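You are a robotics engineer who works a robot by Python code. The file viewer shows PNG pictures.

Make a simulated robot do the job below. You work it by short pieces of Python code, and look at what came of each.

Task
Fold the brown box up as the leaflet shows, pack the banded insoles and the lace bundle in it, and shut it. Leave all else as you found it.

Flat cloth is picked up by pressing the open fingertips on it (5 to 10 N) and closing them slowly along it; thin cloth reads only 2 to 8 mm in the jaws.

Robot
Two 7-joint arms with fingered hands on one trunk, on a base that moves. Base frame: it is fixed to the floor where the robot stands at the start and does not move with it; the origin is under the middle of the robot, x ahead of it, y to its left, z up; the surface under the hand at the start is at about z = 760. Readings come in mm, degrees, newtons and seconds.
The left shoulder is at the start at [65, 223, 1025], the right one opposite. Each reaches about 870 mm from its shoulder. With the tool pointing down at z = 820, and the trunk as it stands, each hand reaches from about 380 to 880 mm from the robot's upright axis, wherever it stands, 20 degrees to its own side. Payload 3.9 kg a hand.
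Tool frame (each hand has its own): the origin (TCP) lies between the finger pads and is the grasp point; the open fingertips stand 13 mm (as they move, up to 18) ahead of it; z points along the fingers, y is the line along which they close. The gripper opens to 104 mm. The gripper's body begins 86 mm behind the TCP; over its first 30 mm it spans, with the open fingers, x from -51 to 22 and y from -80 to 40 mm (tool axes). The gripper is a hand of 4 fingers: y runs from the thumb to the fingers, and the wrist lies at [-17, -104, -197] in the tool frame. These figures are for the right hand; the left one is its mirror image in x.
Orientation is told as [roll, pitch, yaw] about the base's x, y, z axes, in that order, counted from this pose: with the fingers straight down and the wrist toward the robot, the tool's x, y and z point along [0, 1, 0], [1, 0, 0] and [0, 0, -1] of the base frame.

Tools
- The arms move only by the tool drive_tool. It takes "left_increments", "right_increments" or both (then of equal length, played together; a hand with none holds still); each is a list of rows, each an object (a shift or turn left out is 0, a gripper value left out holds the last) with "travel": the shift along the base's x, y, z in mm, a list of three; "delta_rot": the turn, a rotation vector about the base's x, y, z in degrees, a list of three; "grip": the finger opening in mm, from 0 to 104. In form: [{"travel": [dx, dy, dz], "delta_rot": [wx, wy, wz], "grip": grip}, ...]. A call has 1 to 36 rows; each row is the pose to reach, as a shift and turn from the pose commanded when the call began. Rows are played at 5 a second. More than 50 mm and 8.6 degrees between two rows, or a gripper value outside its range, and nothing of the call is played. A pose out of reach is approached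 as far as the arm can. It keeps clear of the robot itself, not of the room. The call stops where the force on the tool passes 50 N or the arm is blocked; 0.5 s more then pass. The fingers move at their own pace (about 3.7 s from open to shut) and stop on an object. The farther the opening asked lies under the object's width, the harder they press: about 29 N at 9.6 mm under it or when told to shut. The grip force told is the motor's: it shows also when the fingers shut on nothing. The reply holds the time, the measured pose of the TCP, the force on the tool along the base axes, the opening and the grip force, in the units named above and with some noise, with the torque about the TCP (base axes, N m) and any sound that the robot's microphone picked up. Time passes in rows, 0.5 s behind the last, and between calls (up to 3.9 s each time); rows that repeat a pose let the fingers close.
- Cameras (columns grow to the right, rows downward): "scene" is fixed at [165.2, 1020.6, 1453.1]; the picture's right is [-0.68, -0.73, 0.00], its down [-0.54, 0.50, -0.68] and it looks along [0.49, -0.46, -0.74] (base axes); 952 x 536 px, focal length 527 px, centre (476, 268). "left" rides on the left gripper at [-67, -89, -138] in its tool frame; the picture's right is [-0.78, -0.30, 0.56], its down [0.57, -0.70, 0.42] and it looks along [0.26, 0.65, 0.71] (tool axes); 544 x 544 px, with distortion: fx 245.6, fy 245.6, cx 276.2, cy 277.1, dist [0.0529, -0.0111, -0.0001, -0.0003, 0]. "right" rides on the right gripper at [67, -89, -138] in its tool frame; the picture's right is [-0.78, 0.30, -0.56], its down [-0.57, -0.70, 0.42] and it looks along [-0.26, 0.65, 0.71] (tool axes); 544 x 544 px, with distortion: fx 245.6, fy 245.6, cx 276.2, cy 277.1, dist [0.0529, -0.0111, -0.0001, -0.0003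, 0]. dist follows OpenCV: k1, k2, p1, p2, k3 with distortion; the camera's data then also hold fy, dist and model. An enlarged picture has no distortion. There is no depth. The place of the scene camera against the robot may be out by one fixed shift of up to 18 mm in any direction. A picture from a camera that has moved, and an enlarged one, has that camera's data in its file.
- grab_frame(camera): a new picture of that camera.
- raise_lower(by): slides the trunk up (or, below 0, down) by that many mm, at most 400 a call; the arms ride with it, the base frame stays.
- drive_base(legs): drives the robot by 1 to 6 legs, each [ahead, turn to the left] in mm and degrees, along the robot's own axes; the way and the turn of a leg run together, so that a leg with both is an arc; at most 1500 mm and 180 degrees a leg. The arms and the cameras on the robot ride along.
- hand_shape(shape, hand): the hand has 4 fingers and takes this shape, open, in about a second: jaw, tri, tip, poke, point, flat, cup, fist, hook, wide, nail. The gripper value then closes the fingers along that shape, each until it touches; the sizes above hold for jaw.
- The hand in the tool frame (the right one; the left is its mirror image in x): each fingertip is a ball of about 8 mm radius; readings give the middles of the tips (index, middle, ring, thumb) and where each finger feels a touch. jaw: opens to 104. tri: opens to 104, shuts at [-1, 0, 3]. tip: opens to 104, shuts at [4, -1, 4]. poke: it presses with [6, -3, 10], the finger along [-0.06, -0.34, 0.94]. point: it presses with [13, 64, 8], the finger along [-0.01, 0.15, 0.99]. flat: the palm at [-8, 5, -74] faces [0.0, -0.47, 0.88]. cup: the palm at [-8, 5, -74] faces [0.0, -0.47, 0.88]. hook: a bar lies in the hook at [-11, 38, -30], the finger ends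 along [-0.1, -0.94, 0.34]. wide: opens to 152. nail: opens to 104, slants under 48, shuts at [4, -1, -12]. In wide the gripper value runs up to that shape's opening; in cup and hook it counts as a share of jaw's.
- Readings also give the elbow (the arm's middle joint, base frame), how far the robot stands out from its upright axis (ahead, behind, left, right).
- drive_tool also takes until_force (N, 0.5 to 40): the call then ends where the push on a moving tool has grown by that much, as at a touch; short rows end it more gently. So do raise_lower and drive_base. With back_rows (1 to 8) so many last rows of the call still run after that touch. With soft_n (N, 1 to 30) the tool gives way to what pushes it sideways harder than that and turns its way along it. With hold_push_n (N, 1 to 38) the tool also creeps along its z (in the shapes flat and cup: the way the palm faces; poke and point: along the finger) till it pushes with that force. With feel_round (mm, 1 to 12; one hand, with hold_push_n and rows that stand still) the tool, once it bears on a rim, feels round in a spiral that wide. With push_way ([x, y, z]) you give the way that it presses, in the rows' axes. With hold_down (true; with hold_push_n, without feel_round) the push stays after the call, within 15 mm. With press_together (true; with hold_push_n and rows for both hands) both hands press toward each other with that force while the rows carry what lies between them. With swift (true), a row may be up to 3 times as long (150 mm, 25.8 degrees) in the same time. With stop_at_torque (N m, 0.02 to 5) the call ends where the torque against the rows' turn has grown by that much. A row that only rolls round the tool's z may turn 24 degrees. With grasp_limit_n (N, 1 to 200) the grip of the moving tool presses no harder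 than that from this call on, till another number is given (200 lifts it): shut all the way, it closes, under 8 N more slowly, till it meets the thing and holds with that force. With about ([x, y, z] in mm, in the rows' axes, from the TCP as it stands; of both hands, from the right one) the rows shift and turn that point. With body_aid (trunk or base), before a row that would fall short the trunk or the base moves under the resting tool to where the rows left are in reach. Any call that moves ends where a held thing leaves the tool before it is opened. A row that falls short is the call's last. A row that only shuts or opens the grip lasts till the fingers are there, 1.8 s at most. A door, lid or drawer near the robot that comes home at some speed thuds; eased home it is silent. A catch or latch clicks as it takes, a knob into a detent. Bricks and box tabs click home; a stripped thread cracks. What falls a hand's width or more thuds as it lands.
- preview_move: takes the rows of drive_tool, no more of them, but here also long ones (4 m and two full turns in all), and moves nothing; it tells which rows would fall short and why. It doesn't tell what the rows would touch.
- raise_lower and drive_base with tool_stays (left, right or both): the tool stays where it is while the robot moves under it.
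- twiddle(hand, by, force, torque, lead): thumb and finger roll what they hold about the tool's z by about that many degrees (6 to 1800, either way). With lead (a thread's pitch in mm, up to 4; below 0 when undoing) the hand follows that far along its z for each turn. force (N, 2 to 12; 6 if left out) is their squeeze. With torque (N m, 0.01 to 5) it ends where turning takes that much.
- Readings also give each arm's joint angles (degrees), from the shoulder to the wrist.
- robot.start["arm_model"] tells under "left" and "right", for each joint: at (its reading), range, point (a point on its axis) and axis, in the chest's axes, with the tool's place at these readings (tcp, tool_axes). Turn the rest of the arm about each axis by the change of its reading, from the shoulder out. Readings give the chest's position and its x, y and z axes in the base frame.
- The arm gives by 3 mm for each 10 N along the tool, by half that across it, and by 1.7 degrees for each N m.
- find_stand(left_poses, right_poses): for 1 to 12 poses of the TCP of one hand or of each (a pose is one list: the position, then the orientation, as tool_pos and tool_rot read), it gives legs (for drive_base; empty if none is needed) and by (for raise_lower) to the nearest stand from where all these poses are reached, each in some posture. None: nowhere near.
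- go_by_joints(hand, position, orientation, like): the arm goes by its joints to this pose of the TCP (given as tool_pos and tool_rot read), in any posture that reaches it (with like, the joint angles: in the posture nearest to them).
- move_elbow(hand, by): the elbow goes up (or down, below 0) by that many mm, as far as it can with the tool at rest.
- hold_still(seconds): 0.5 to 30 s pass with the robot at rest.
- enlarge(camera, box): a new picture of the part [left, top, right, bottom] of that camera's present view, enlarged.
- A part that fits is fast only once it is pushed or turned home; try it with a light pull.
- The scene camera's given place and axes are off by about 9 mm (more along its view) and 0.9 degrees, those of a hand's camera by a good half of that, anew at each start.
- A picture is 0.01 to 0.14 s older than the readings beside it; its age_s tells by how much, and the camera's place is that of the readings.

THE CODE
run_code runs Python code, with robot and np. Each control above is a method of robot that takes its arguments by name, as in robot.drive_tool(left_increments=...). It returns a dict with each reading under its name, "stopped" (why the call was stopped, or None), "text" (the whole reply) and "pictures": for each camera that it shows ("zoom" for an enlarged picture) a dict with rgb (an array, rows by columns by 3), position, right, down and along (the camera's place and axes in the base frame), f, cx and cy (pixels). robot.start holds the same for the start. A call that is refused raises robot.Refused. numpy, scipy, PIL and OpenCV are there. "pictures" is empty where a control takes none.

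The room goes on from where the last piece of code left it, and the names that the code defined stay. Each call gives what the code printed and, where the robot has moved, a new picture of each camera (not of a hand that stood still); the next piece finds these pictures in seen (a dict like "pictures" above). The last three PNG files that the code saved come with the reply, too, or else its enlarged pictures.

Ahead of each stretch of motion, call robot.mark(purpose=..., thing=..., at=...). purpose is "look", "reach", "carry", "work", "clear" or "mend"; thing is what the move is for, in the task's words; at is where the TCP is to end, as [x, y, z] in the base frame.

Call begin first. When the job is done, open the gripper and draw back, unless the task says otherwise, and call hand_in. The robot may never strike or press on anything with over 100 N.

Request:
begin()

```text
The code runs in /workdir/runs/start0.
clock: 0.0
left_tool_pos: [366.5, 483.0, 965.8]
left_tool_rot: [0.0, 0.0, 0.0]
left_ft_force: [0.0, -0.2, -0.3]
left_ft_torque: [-0.01, 0.02, 0.03]
left_finger_gap: 104.0
left_grasp_force: 0.1
left_shape: jaw
left_fingertips: [[-12.2, 59.7, 3.7], [10.7, 59.9, 4.4], [35.2, 60.1, 0.0], [0.0, -60.6, 0.3]]
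left_joint angles: [-15.0, 58.9, 56.9, 132.0, 79.7, -102.7, 12.5]
left_elbow: [29.4, 484.8, 898.1]
right_tool_pos: [601.9, 55.6, 950.6]
right_tool_rot: [-0.1, -0.1, 0.0]
right_ft_force: [0.6, -0.5, 0.0]
right_ft_torque: [0.0, 0.01, 0.02]
right_finger_gap: 103.6
right_grasp_force: 0.1
right_shape: jaw
right_fingertips: [[11.9, 59.4, 2.7], [-10.7, 60.0, 4.0], [-34.7, 59.0, 0.0], [-0.7, -59.8, 1.7]]
right_joint angles: [97.5, 38.0, -68.2, 79.6, -111.5, 82.7, -117.4]
right_elbow: [364.8, -277.9, 1112.2]
trunk travel left (down, up): [-477.0, 463.0]
robot x, y, heading: [-1.2, 2.3, -0.0]
stands out: [681.0, 235.0, 549.0, 343.0]
chest position: [1.0, 0.4, 1024.5]
chest axes: [[1.0, 0.0, -0.0001], [0.0, 1.0, -0.0002], [0.0001, 0.0002, 1.0]]
at 0 s; pictures: scene, right, left
```

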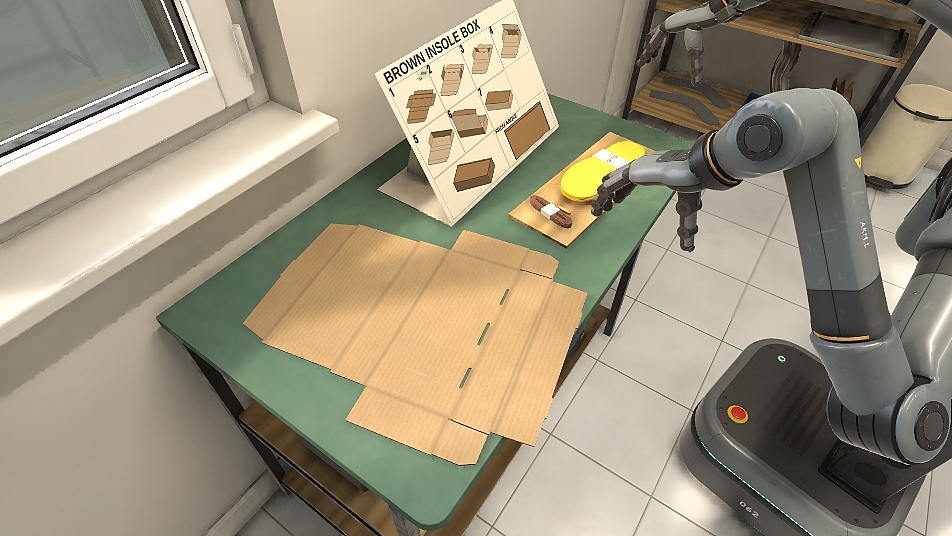

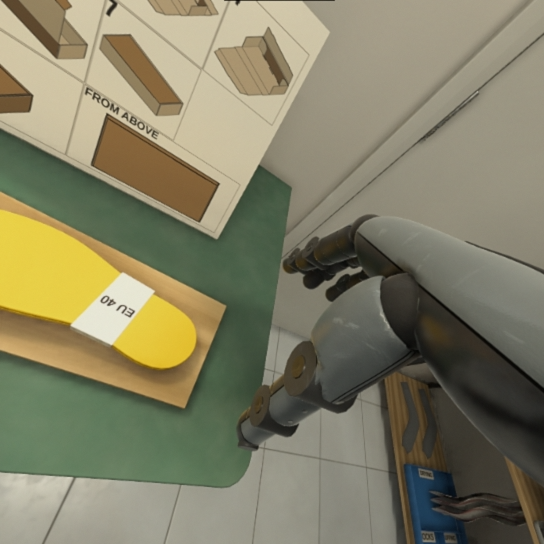

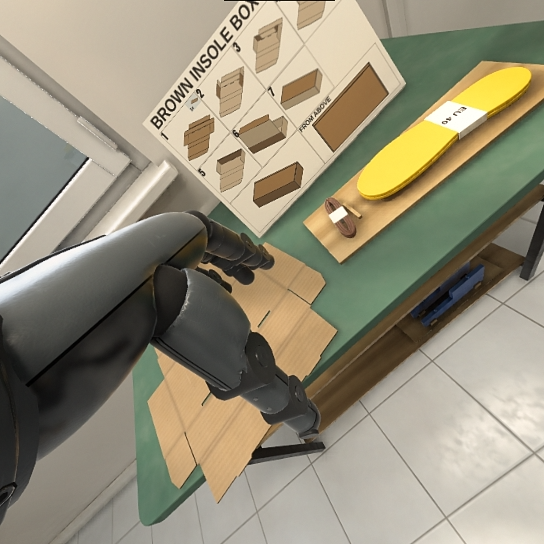

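```python
from PIL import Image
import cv2
print(robot.start.keys())
for k,v in robot.start['pictures'].items():
    print(k,{a:(b if a!='rgb' else b.shape) for a,b in v.items()})
z1=robot.enlarge(camera='scene',box=[370,0,570,230])
z2=robot.enlarge(camera='left',box=[140,0,410,240])
z3=robot.enlarge(camera='scene',box=[230,200,610,480])
for z in (z1,z2,z3):
    print(z['text']); print({a:(b if a!='rgb' else b.shape) for a,b in z['pictures']['zoom'].items()})
```

```text
dict_keys(['stopped', 'text', 'clock', 'left_tool_pos', 'left_tool_rot', 'left_ft_force', 'left_ft_torque', 'left_finger_gap', 'left_grasp_force', 'left_shape', 'left_fingertips', 'left_joint angles', 'left_elbow', 'right_tool_pos', 'right_tool_rot', 'right_ft_force', 'right_ft_torque', 'right_finger_gap', 'right_grasp_force', 'right_shape', 'right_fingertips', 'right_joint angles', 'right_elbow', 'trunk travel left (down, up)', 'robot x, y, heading', 'stands out', 'chest position', 'chest axes', 'pictures', 'arm_model'])
scene {'position': array([ 165.2, 1020.6, 1453.1]), 'right': array([-0.6846, -0.7289,  0.    ]), 'down': array([-0.5366,  0.504 , -0.6768]), 'along': array([ 0.4933, -0.4633, -0.7362]), 'f': 527.0, 'cx': 476.0, 'cy': 268.0, 'age_s': 0.029, 'rgb': (536, 952, 3)}
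right {'position': array([ 513.9,  122.6, 1087.3]), 'right': array([ 0.2967, -0.7757,  0.557 ]), 'down': array([-0.7003, -0.5733, -0.4254]), 'along': array([ 0.6494, -0.2639, -0.7133]), 'f': 245.6, 'cx': 276.2, 'cy': 277.1, 'fy': 245.6, 'dist': array([ 0.0529, -0.0111, -0.0001, -0.0003,  0.    ]), 'model': 'radial', 'age_s': 0.015, 'rgb': (544, 544, 3)}
left {'position': array([ 278.7,  416.8, 1102.7]), 'right': array([-0.2964, -0.7759, -0.5568]), 'down': array([-0.7019,  0.5724, -0.4239]), 'along': array([ 0.6477,  0.2651, -0.7142]), 'f': 245.6, 'cx': 276.2, 'cy': 277.1, 'fy': 245.6, 'dist': array([ 0.0529, -0.0111, -0.0001, -0.0003,  0.    ]), 'model': 'radial', 'age_s': 0.044, 'rgb': (544, 544, 3)}
2.33 times; it has an f, cx and cy of its own
{'position': array([ 165.2, 1020.6, 1453.1]), 'right': array([-0.6846, -0.7289,  0.    ]), 'down': array([-0.5366,  0.504 , -0.6768]), 'along': array([ 0.4933, -0.4633, -0.7362]), 'f': 1228.1, 'cx': 490.0, 'cy': 624.6, 'age_s': 0.029, 'rgb': (536, 952, 3)}
2.05 times; it has an f, cx and cy of its own
{'position': array([ 278.7,  416.8, 1102.7]), 'right': array([-0.2964, -0.7759, -0.5568]), 'down': array([-0.7019,  0.5724, -0.4239]), 'along': array([ 0.6477,  0.2651, -0.7142]), 'f': 502.6, 'cx': 274.1, 'cy': 541.0, 'age_s': 0.044, 'rgb': (544, 544, 3)}
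1.91 times; it has an f, cx and cy of its own
{'position': array([ 165.2, 1020.6, 1453.1]), 'right': array([-0.6846, -0.7289,  0.    ]), 'down': array([-0.5366,  0.504 , -0.6768]), 'along': array([ 0.4933, -0.4633, -0.7362]), 'f': 1008.8, 'cx': 583.2, 'cy': 130.2, 'age_s': 0.029, 'rgb': (536, 952, 3)}
at 0 s; pictures: 002_zoom.png, 003_zoom.png, 004_zoom.png
```

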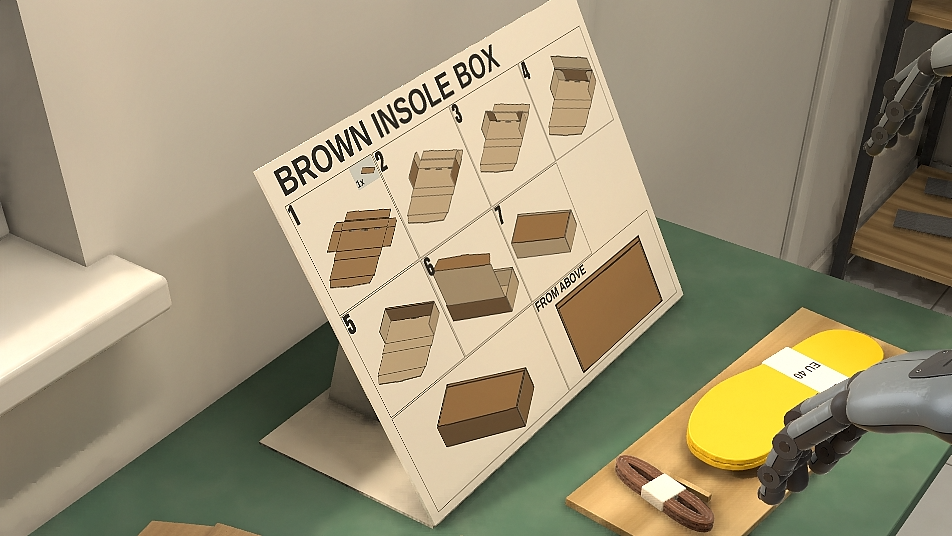

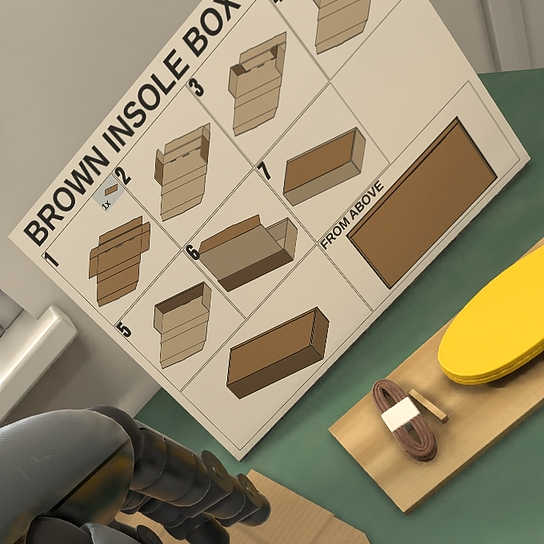

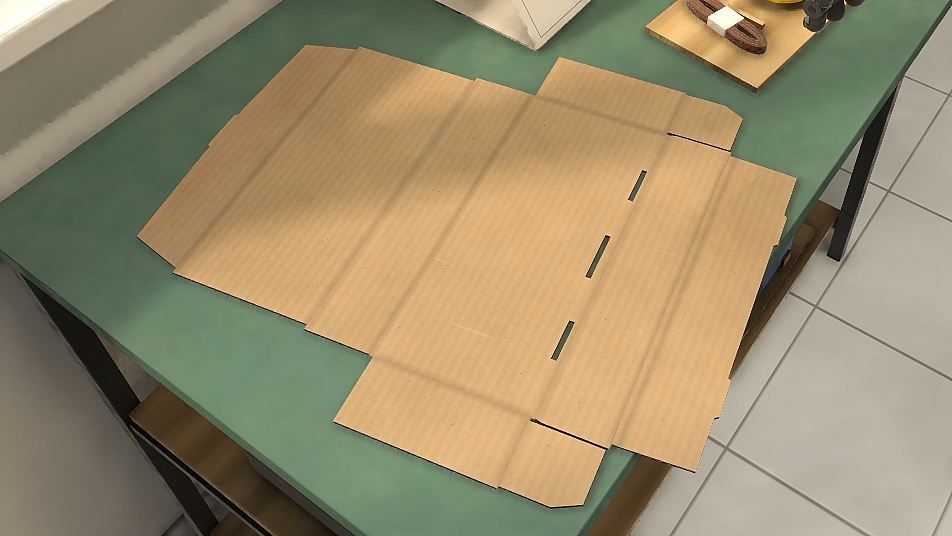

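```python
def ray(p,u,v):
    if p.get('dist') is not None:
        K=np.array([[p['f'],0,p['cx']],[0,p.get('fy',p['f']),p['cy']],[0,0,1.]])
        x,y=cv2.undistortPoints(np.array([[[u,v]]],float),K,np.array(p['dist'],float))[0,0]
    else:
        x,y=(u-p['cx'])/p['f'],(v-p['cy'])/p['f']
    d=np.array(p['right'])*x+np.array(p['down'])*y+np.array(p['along'])
    return np.array(p['position'],float),d/np.linalg.norm(d)
def onz(p,u,v,z):
    o,d=ray(p,u,v); return o+d*(z-o[2])/d[2]
def proj(p,P):
    P=np.atleast_2d(np.array(P,float))-np.array(p['position'])
    x=P@np.array(p['right']);y=P@np.array(p['down']);z=P@np.array(p['along'])
    x=x/z;y=y/z
    if p.get('dist') is not None:
        k1,k2,p1,p2,k3=p['dist'];r2=x*x+y*y;s=1+k1*r2+k2*r2*r2+k3*r2**3
        x,y=x*s+2*p1*x*y+p2*(r2+2*x*x),y*s+p1*(r2+2*y*y)+2*p2*x*y
    return np.stack([p['f']*x+p['cx'],p.get('fy',p['f'])*y+p['cy']],-1)
def tri(*rs):
    A=np.zeros((3,3));b=np.zeros(3)
    for o,d in rs:
        M=np.eye(3)-np.outer(d,d);A+=M;b+=M@o
    P=np.linalg.solve(A,b)
    return P,[float(np.linalg.norm((np.eye(3)-np.outer(d,d))@(P-o))) for o,d in rs]
def zoom(c,box): return robot.enlarge(camera=c,box=[int(b) for b in box])['pictures']['zoom']
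np.set_printoptions(precision=1,suppress=True)
Z1=z1['pictures']['zoom'];Z2=z2['pictures']['zoom'];Z3=z3['pictures']['zoom']
S0=robot.start['pictures']
TL=tri(ray(Z1,254,172),ray(Z2,9,238));BL=tri(ray(Z1,436,526),ray(Z2,240,459));BR=tri(ray(Z1,683,294),ray(Z2,531,158))
print(TL,BL,BR)
TL,BL,BR=TL[0],BL[0],BR[0]
def rect(p,O,ex,ey,W,H):
    uu,vv=np.meshgrid(np.linspace(0,1,W),np.linspace(0,1,H))
    P=O+uu.reshape(-1,1)*ex+vv.reshape(-1,1)*ey
    q=proj(p,P).astype(np.float32).reshape(H,W,2)
    return cv2.remap(p['rgb'],q[...,0],q[...,1],cv2.INTER_CUBIC)
ex=BR-BL;ey=BL-TL
def panel(cam,a0,b0,a1,b1,W=600):
    O=TL+a0*ex+b0*ey;e1=(a1-a0)*ex;e2=(b1-b0)*ey
    q=proj(S0[cam],[O,O+e1,O+e2,O+e1+e2])
    box=[max(0,q[:,0].min()-2),max(0,q[:,1].min()-2),q[:,0].max()+2,q[:,1].max()+2]
    p=zoom(cam,box)
    return rect(p,O,e1,e2,W,int(W*np.linalg.norm(e2)/np.linalg.norm(e1)))
ims=[panel('scene',0.02+0.24*i,0.1,0.28+0.24*i,0.42) for i in range(4)]
Image.fromarray(np.vstack([np.hstack(ims[:2]),np.hstack(ims[2:])])).save('a.png')
ims=[panel('scene',0.02+0.24*i,0.38,0.28+0.24*i,0.70) for i in range(3)]+[panel('scene',0.12,0.66,0.38,0.98)]
h=min(i.shape[0] for i in ims);ims=[i[:h] for i in ims]
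Image.fromarray(np.vstack([np.hstack(ims[:2]),np.hstack(ims[2:])])).save('b.png')
```

```text
(array([ 883.4,  577.3, 1024.6]), [3.51922296650979, 3.519222966509974]) (array([734.9, 544.4, 757. ]), [6.954425030992824, 6.954425030992926]) (array([847.1, 102.8, 735.1]), [4.604623829992456, 4.60462382999243])
at 0 s; pictures: a.png, b.png
```

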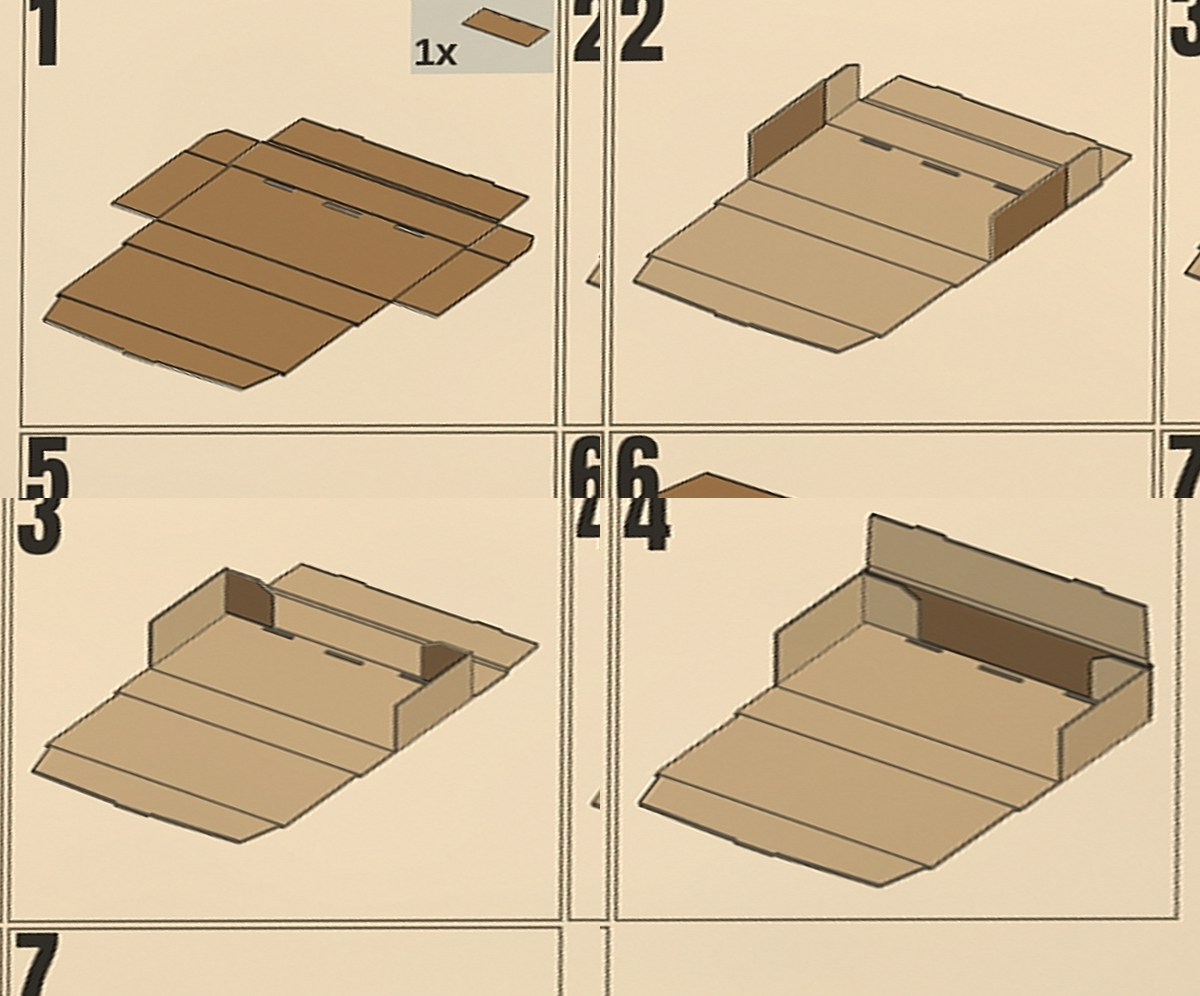

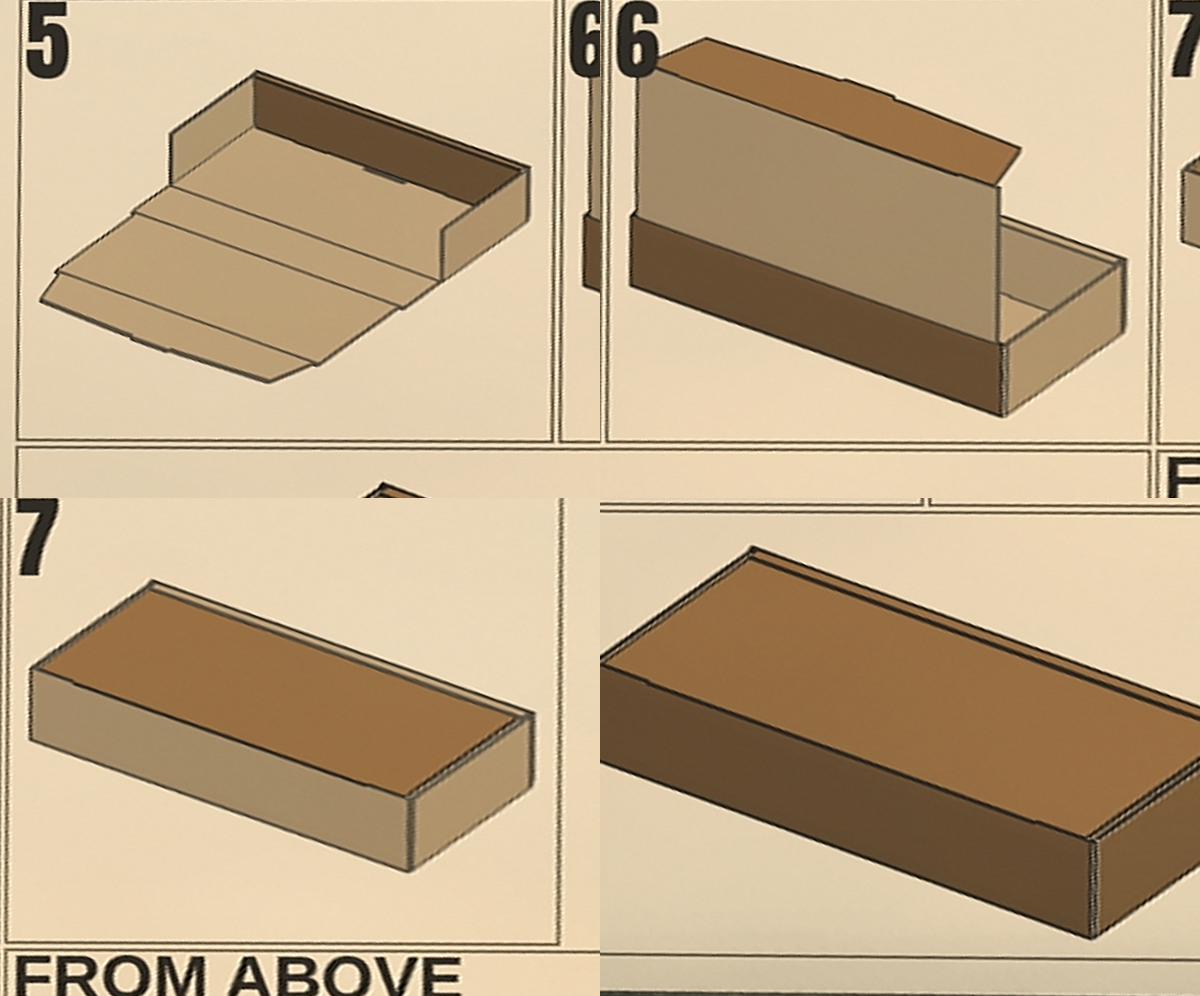

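```python
def top(p,x0,x1,y0,y1,z=760,s=1.2,grid=50):
    W=int((y1-y0)*s);H=int((x1-x0)*s)
    im=rect(p,np.array([x1,y1,z]),np.array([0,y0-y1,0]),np.array([x0-x1,0,0]),W,H).copy()
    if grid:
        for x in range(int(np.ceil(x0/grid))*grid,int(x1),grid):
            v=int((x1-x)*s);cv2.putText(im,str(x),(0,v),0,0.4,(0,0,255),1)
            for y in range(int(np.ceil(y0/grid))*grid,int(y1),grid):
                u=int((y1-y)*s);cv2.drawMarker(im,(u,v),(0,0,255),cv2.MARKER_CROSS,5,1)
        for y in range(int(np.ceil(y0/grid))*grid,int(y1),grid):
            u=int((y1-y)*s);cv2.putText(im,str(y),(u-10,10),0,0.4,(0,0,255),1)
    return im
Image.fromarray(top(S0['scene'],300,1200,-50,1100,s=1.0)).save('a.png')
Image.fromarray(top(Z3,350,1100,480,1080,s=1.6)).save('b.png')
Image.fromarray(top(S0['left'],300,1200,-50,1100,s=1.0)).save('c.png')
import json
print(robot.start['arm_model'])
```

```text
{'left': {'at': [-15.04, 58.88, 56.95, 131.99, 79.7, -102.69, 12.45], 'range': [[-66.0, 170.0], [-23.0, 147.0], [-147.0, 147.0], [2.0, 144.0], [-164.0, 164.0], [-115.0, 115.0], [-172.0, 172.0]], 'point': [[69.9, 153.4, 0.1], [64.5, 222.7, 0.8], [47.7, 296.3, -41.9], [28.5, 482.4, -124.8], [106.2, 487.8, -42.7], [262.4, 499.1, 138.8], [295.5, 499.1, 94.9]], 'axis': [[0.0, -0.9553, -0.2957], [0.9658, 0.0767, -0.2477], [0.1937, -0.8486, 0.4923], [0.7154, -0.2212, -0.6628], [-0.6286, 0.2105, -0.7487], [-0.1723, -0.9765, -0.1299], [-0.6018, 0.0, 0.7986]], 'slides': [False, False, False, False, False, False, False], 'tcp': [366.9, 482.3, -57.8], 'tool_axes': [[0.0001, 1.0, 0.0001], [1.0, -0.0001, 0.0], [0.0, 0.0001, -1.0]]}, 'right': {'at': [97.45, 38.04, -68.21, 79.64, -111.55, 82.69, -117.44], 'range': [[-66.0, 170.0], [-23.0, 147.0], [-147.0, 147.0], [2.0, 144.0], [-164.0, 164.0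], [-115.0, 115.0], [-172.0, 172.0]], 'point': [[69.9, -153.7, 0.1], [90.2, -216.4, 22.2], [170.6, -242.8, 41.4], [366.5, -276.0, 90.2], [440.3, -194.0, 114.9], [499.0, 38.4, 122.3], [532.1, 38.4, 78.4]], 'axis': [[0.0, -0.9554, 0.2954], [0.1298, -0.2929, -0.9473], [0.9266, -0.3042, 0.221], [-0.2515, -0.0645, 0.9657], [0.4416, 0.8802, 0.1738], [-0.7087, 0.461, -0.5341], [0.602, 0.0003, -0.7985]], 'slides': [False, False, False, False, False, False, False], 'tcp': [603.5, 55.2, -74.2], 'tool_axes': [[-0.0001, 1.0, 0.0003], [1.0, 0.0001, 0.0002], [0.0002, 0.0003, -1.0]]}}
at 0 s; pictures: a.png, b.png, c.png
```

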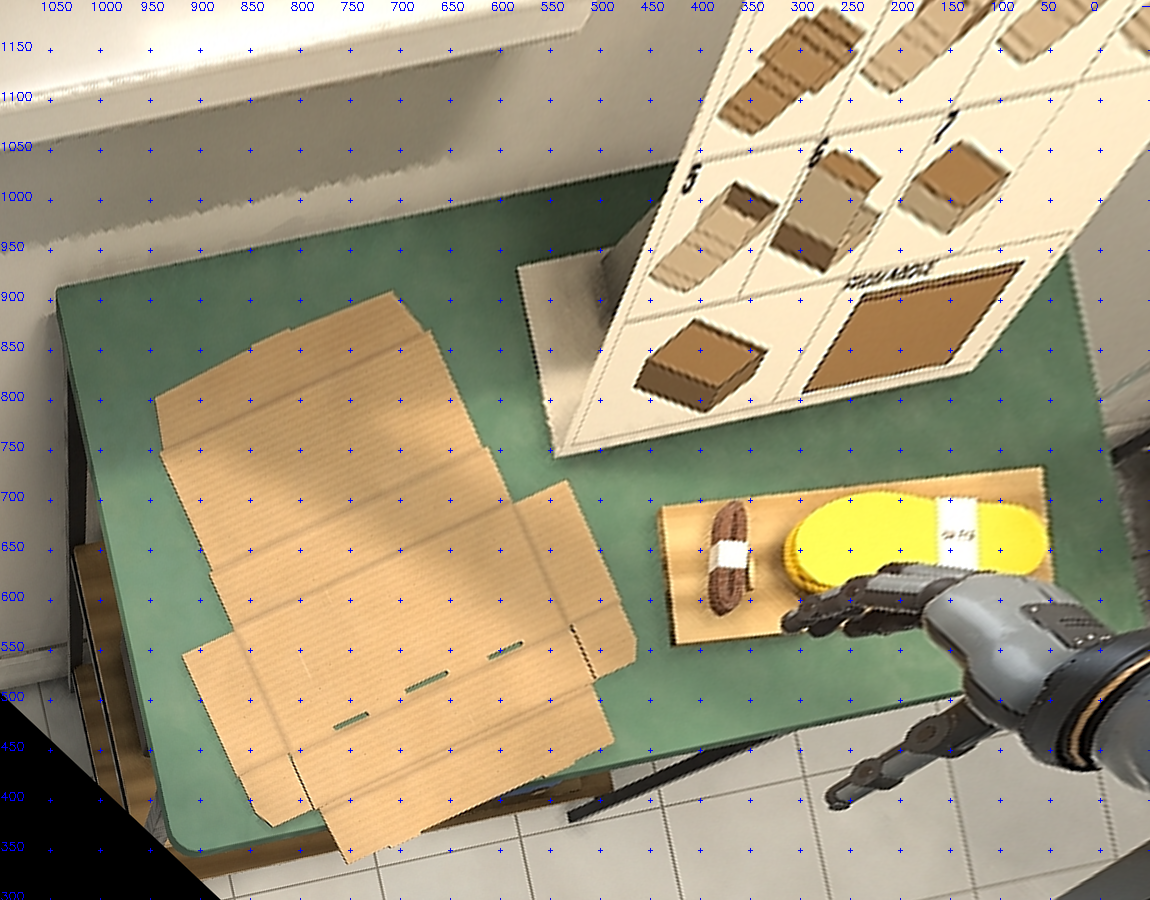

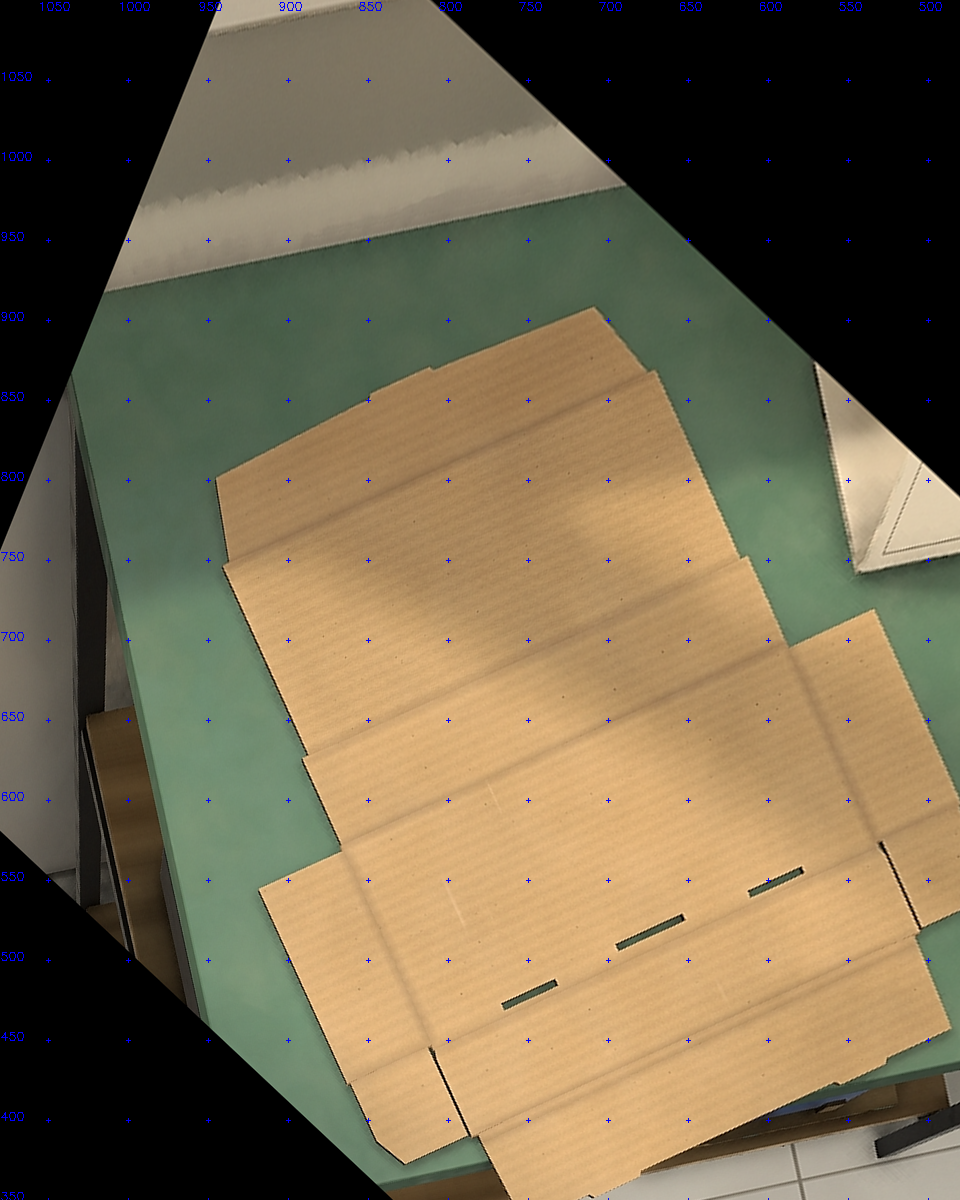

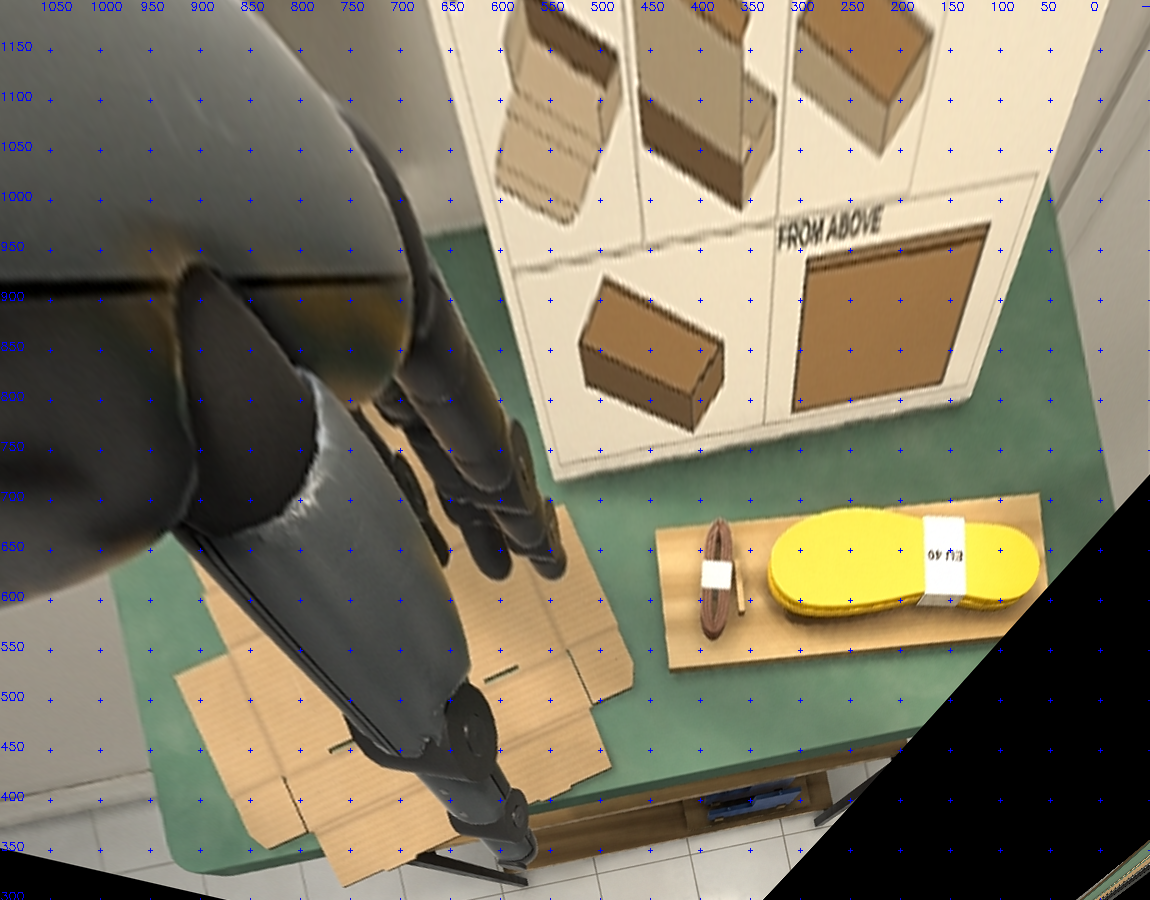

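```python
def frame(O,ang):
    a=np.radians(ang);return np.array(O,float),np.array([np.cos(a),np.sin(a),0]),np.array([-np.sin(a),np.cos(a),0])
def topf(p,F,x0,x1,y0,y1,dz=0,s=2,grid=20):
    O,eu,ev=F
    W=int((y1-y0)*s);H=int((x1-x0)*s)
    im=rect(p,O+eu*x1+ev*y1+np.array([0,0,dz]),ev*(y0-y1),eu*(x0-x1),W,H).copy()
    if grid:
        for x in range(int(np.ceil(x0/grid))*grid,int(x1),grid):
            v=int((x1-x)*s);cv2.putText(im,str(x),(0,v+4),0,0.4,(0,0,255),1)
            for y in range(int(np.ceil(y0/grid))*grid,int(y1),grid):
                u=int((y1-y)*s);cv2.drawMarker(im,(u,v),(0,0,255),cv2.MARKER_CROSS,5,1)
        for y in range(int(np.ceil(y0/grid))*grid,int(y1),grid):
            u=int((y1-y)*s);cv2.putText(im,str(y),(u-10,10),0,0.4,(0,0,255),1)
    return im
F0=frame([510,670,760],24.4)
def zoomtop(cam,p0,F,x0,x1,y0,y1,dz=0,s=4,grid=20):
    O,eu,ev=F
    q=proj(p0,[O+eu*a+ev*b+np.array([0,0,dz]) for a in(x0,x1) for b in (y0,y1)])
    H,W=p0['rgb'].shape[:2]
    box=[max(0,q[:,0].min()-2),max(0,q[:,1].min()-2),min(W,q[:,0].max()+2),min(H,q[:,1].max()+2)]
    return topf(zoom(cam,box),F,x0,x1,y0,y1,dz,s,grid)
Image.fromarray(topf(Z3,F0,-150,410,-240,240,s=2)).save('a.png')
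Image.fromarray(zoomtop('scene',S0['scene'],F0,-145,40,-30,230)).save('b.png')
Image.fromarray(zoomtop('scene',S0['scene'],F0,-145,40,-230,30)).save('c.png')
```

```text
at 0 s; pictures: a.png, b.png, c.png
```

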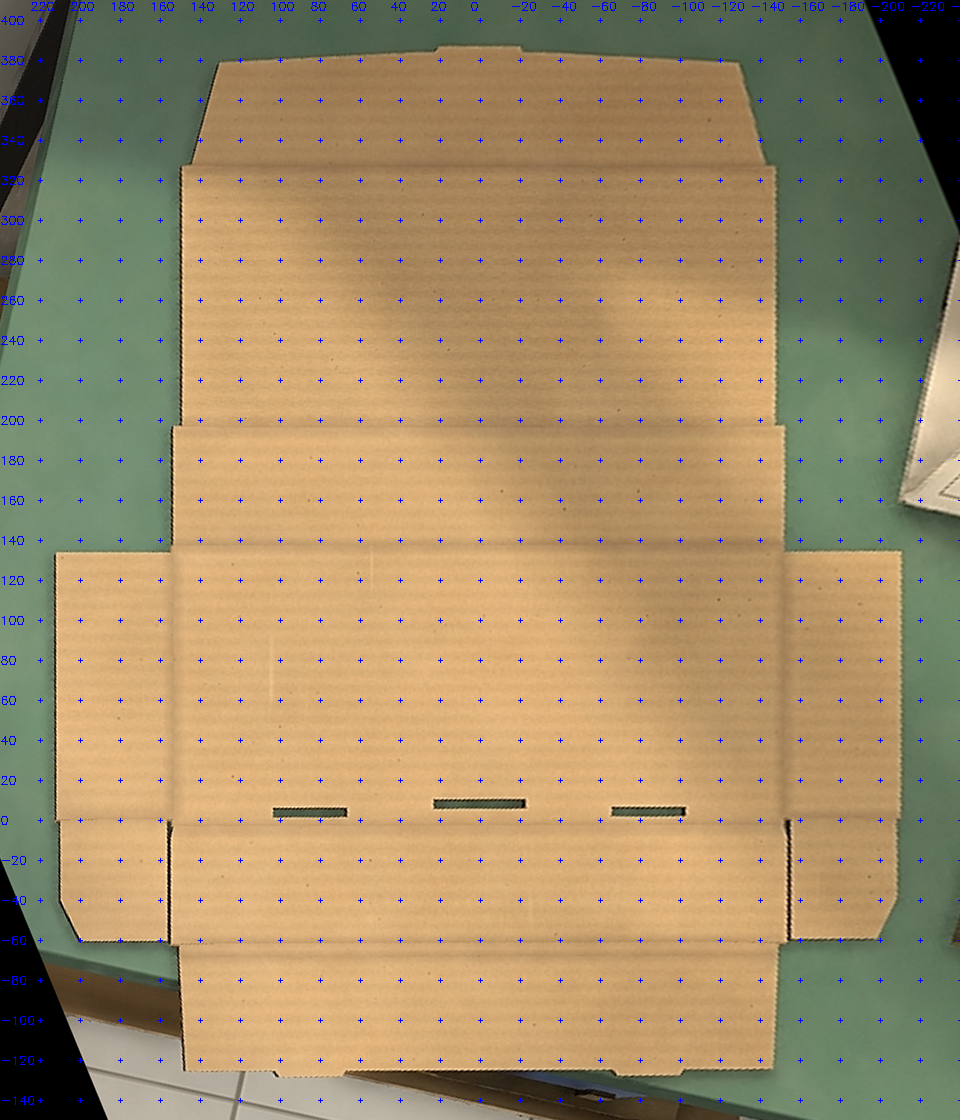

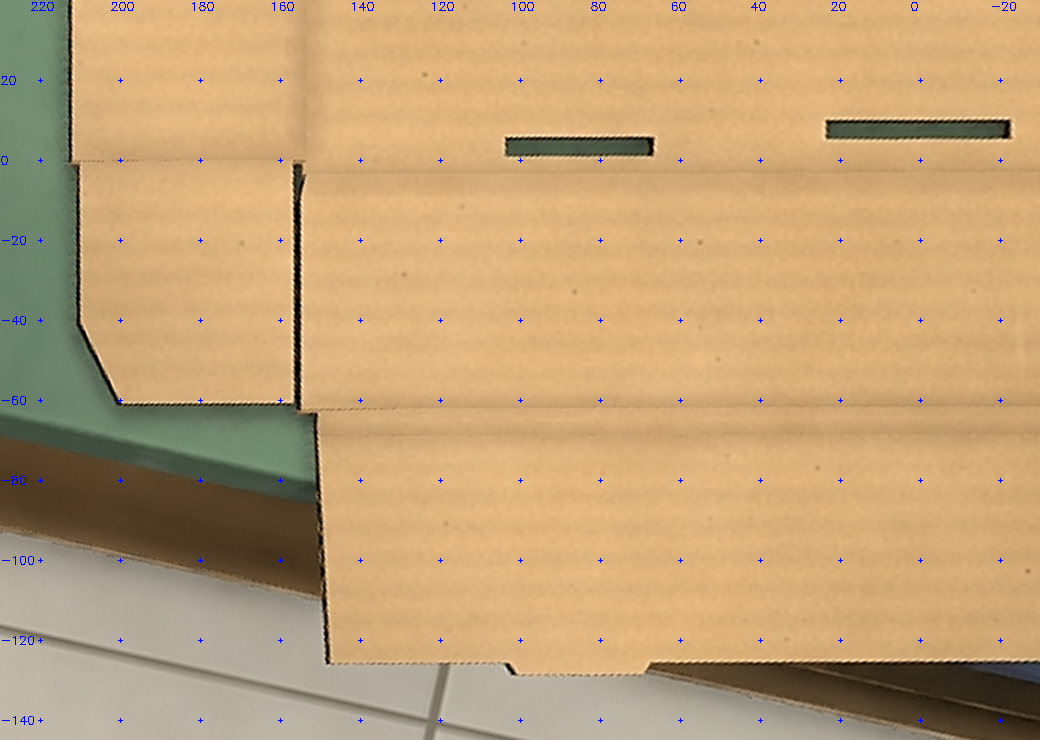

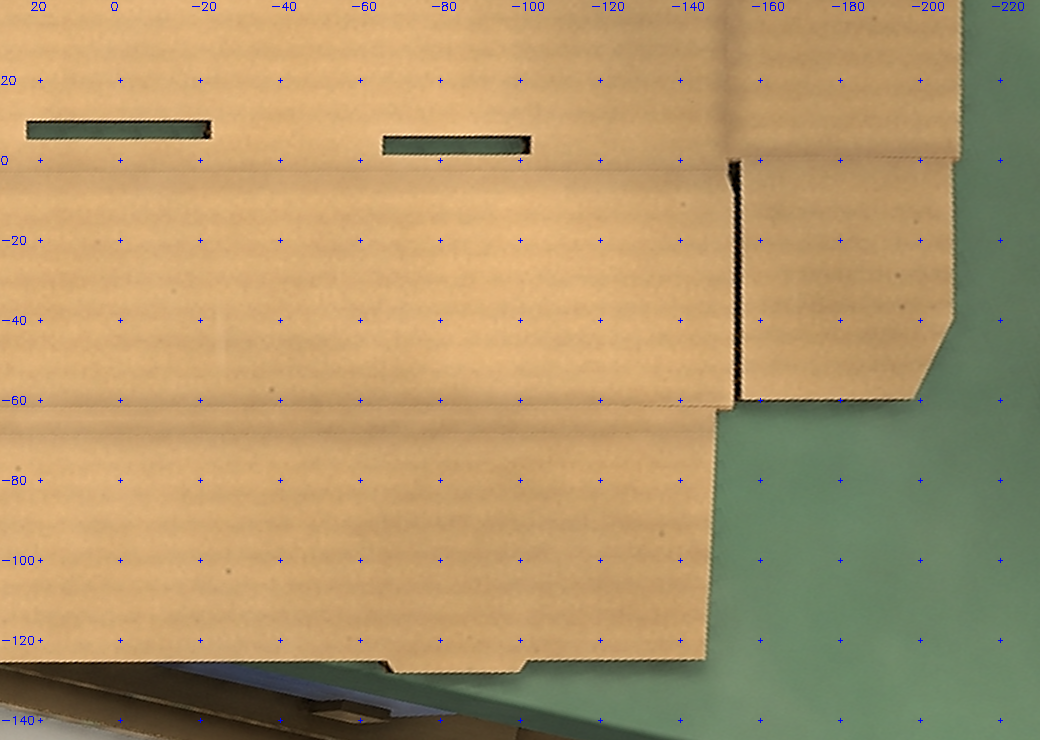

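```python
a=zoom('scene',[335,370,555,480]);b=zoom('scene',[495,130,665,250]);c=zoom('left',[290,170,400,280])
```

```text
at 0 s; pictures: 015_zoom.png, 016_zoom.png, 017_zoom.png
```

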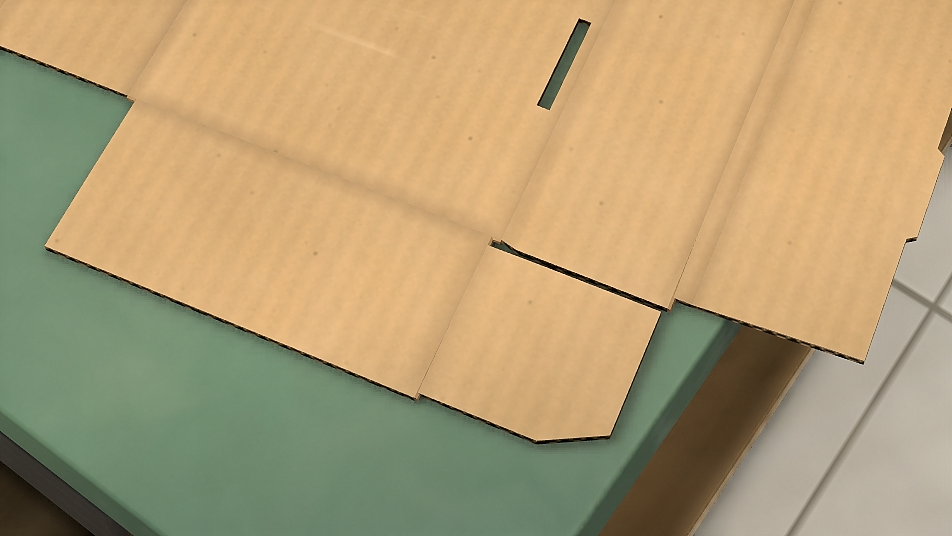

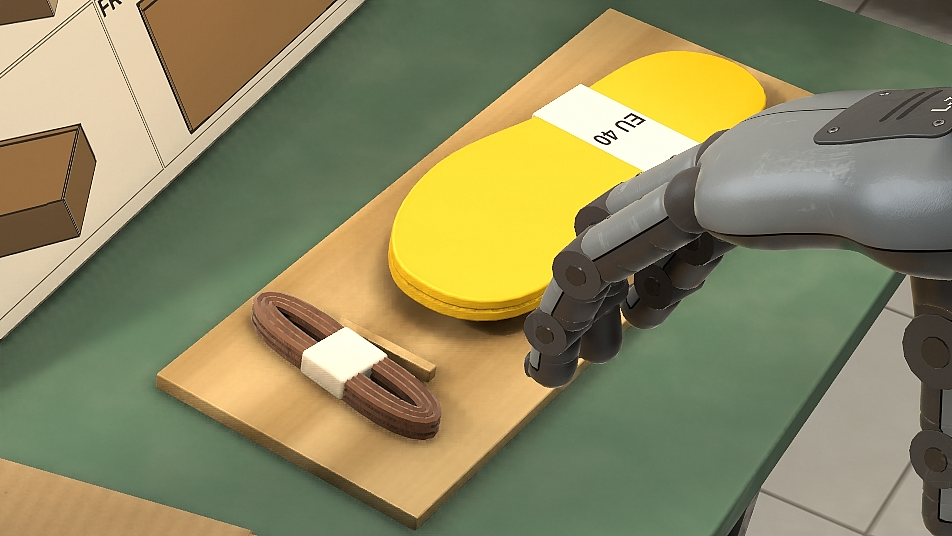

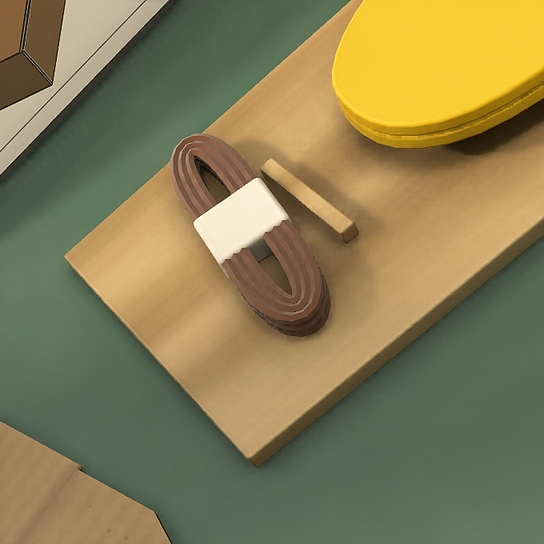

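```python
a=zoom('scene',[620,10,740,100]);b=zoom('right',[215,370,310,465]);c=zoom('right',[270,215,370,315])
for uv in [(765,340),(690,425),(683,460),(770,536),(925,480)]:
    print(onz(S0['scene'],*uv,250),onz(S0['scene'],*uv,100))
```

```text
[ 229.9 -132.4  250. ] [ 238.  -276.2  100. ]
[236.3 239.2 250. ] [245.2 141.7 100. ]
[200.6 327.7 250. ] [205.  241.3 100. ]
[-14.6 337.3 250. ] [-37.1 252.1 100. ]
[-199.7  -31.1  250. ] [-245.2 -162.2  100. ]
at 0 s; pictures: 018_zoom.png, 019_zoom.png, 020_zoom.png
```

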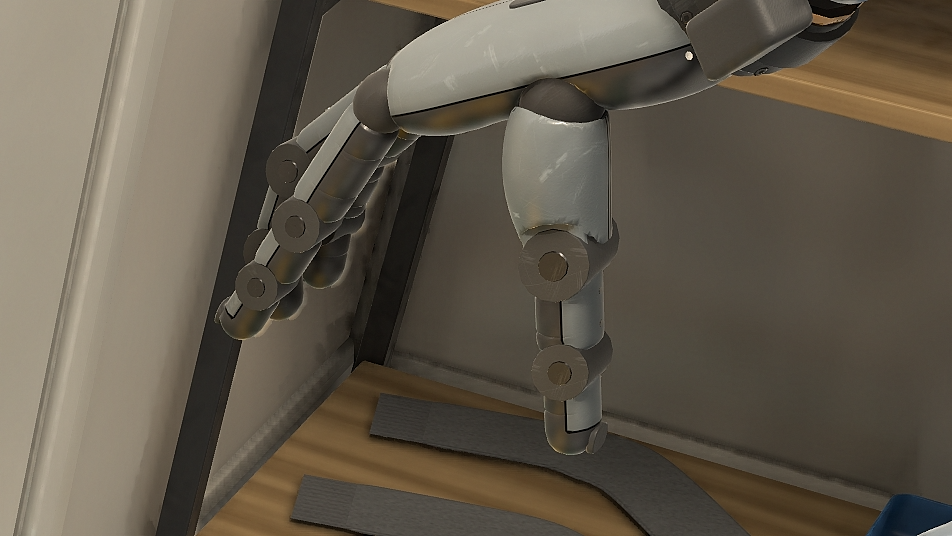

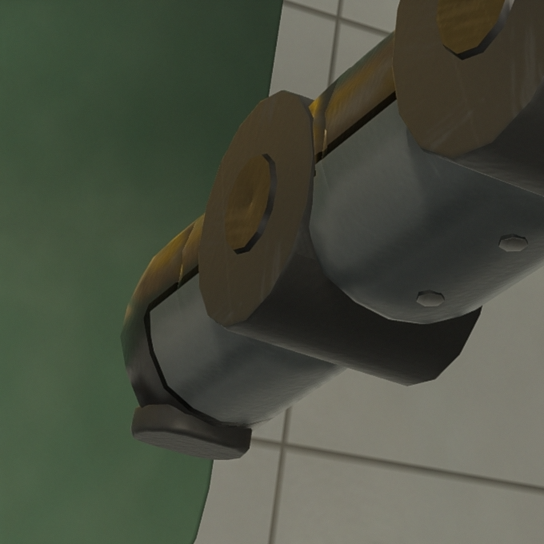

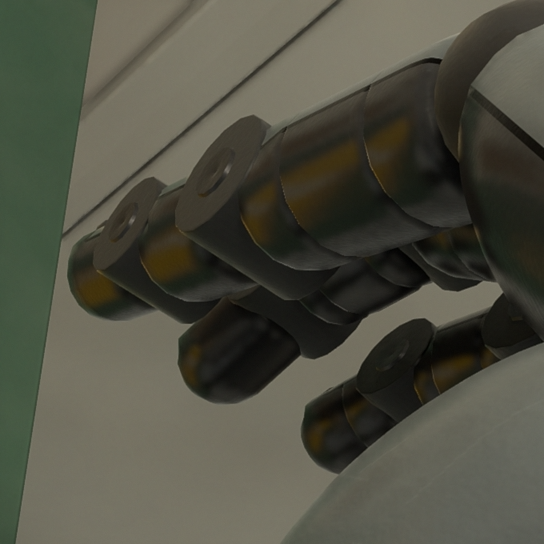

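```python
a=zoom('scene',[580,165,720,255]);b=zoom('left',[255,365,345,455]);c=zoom('scene',[235,290,395,380])
```

```text
at 0 s; pictures: 021_zoom.png, 022_zoom.png, 023_zoom.png
```

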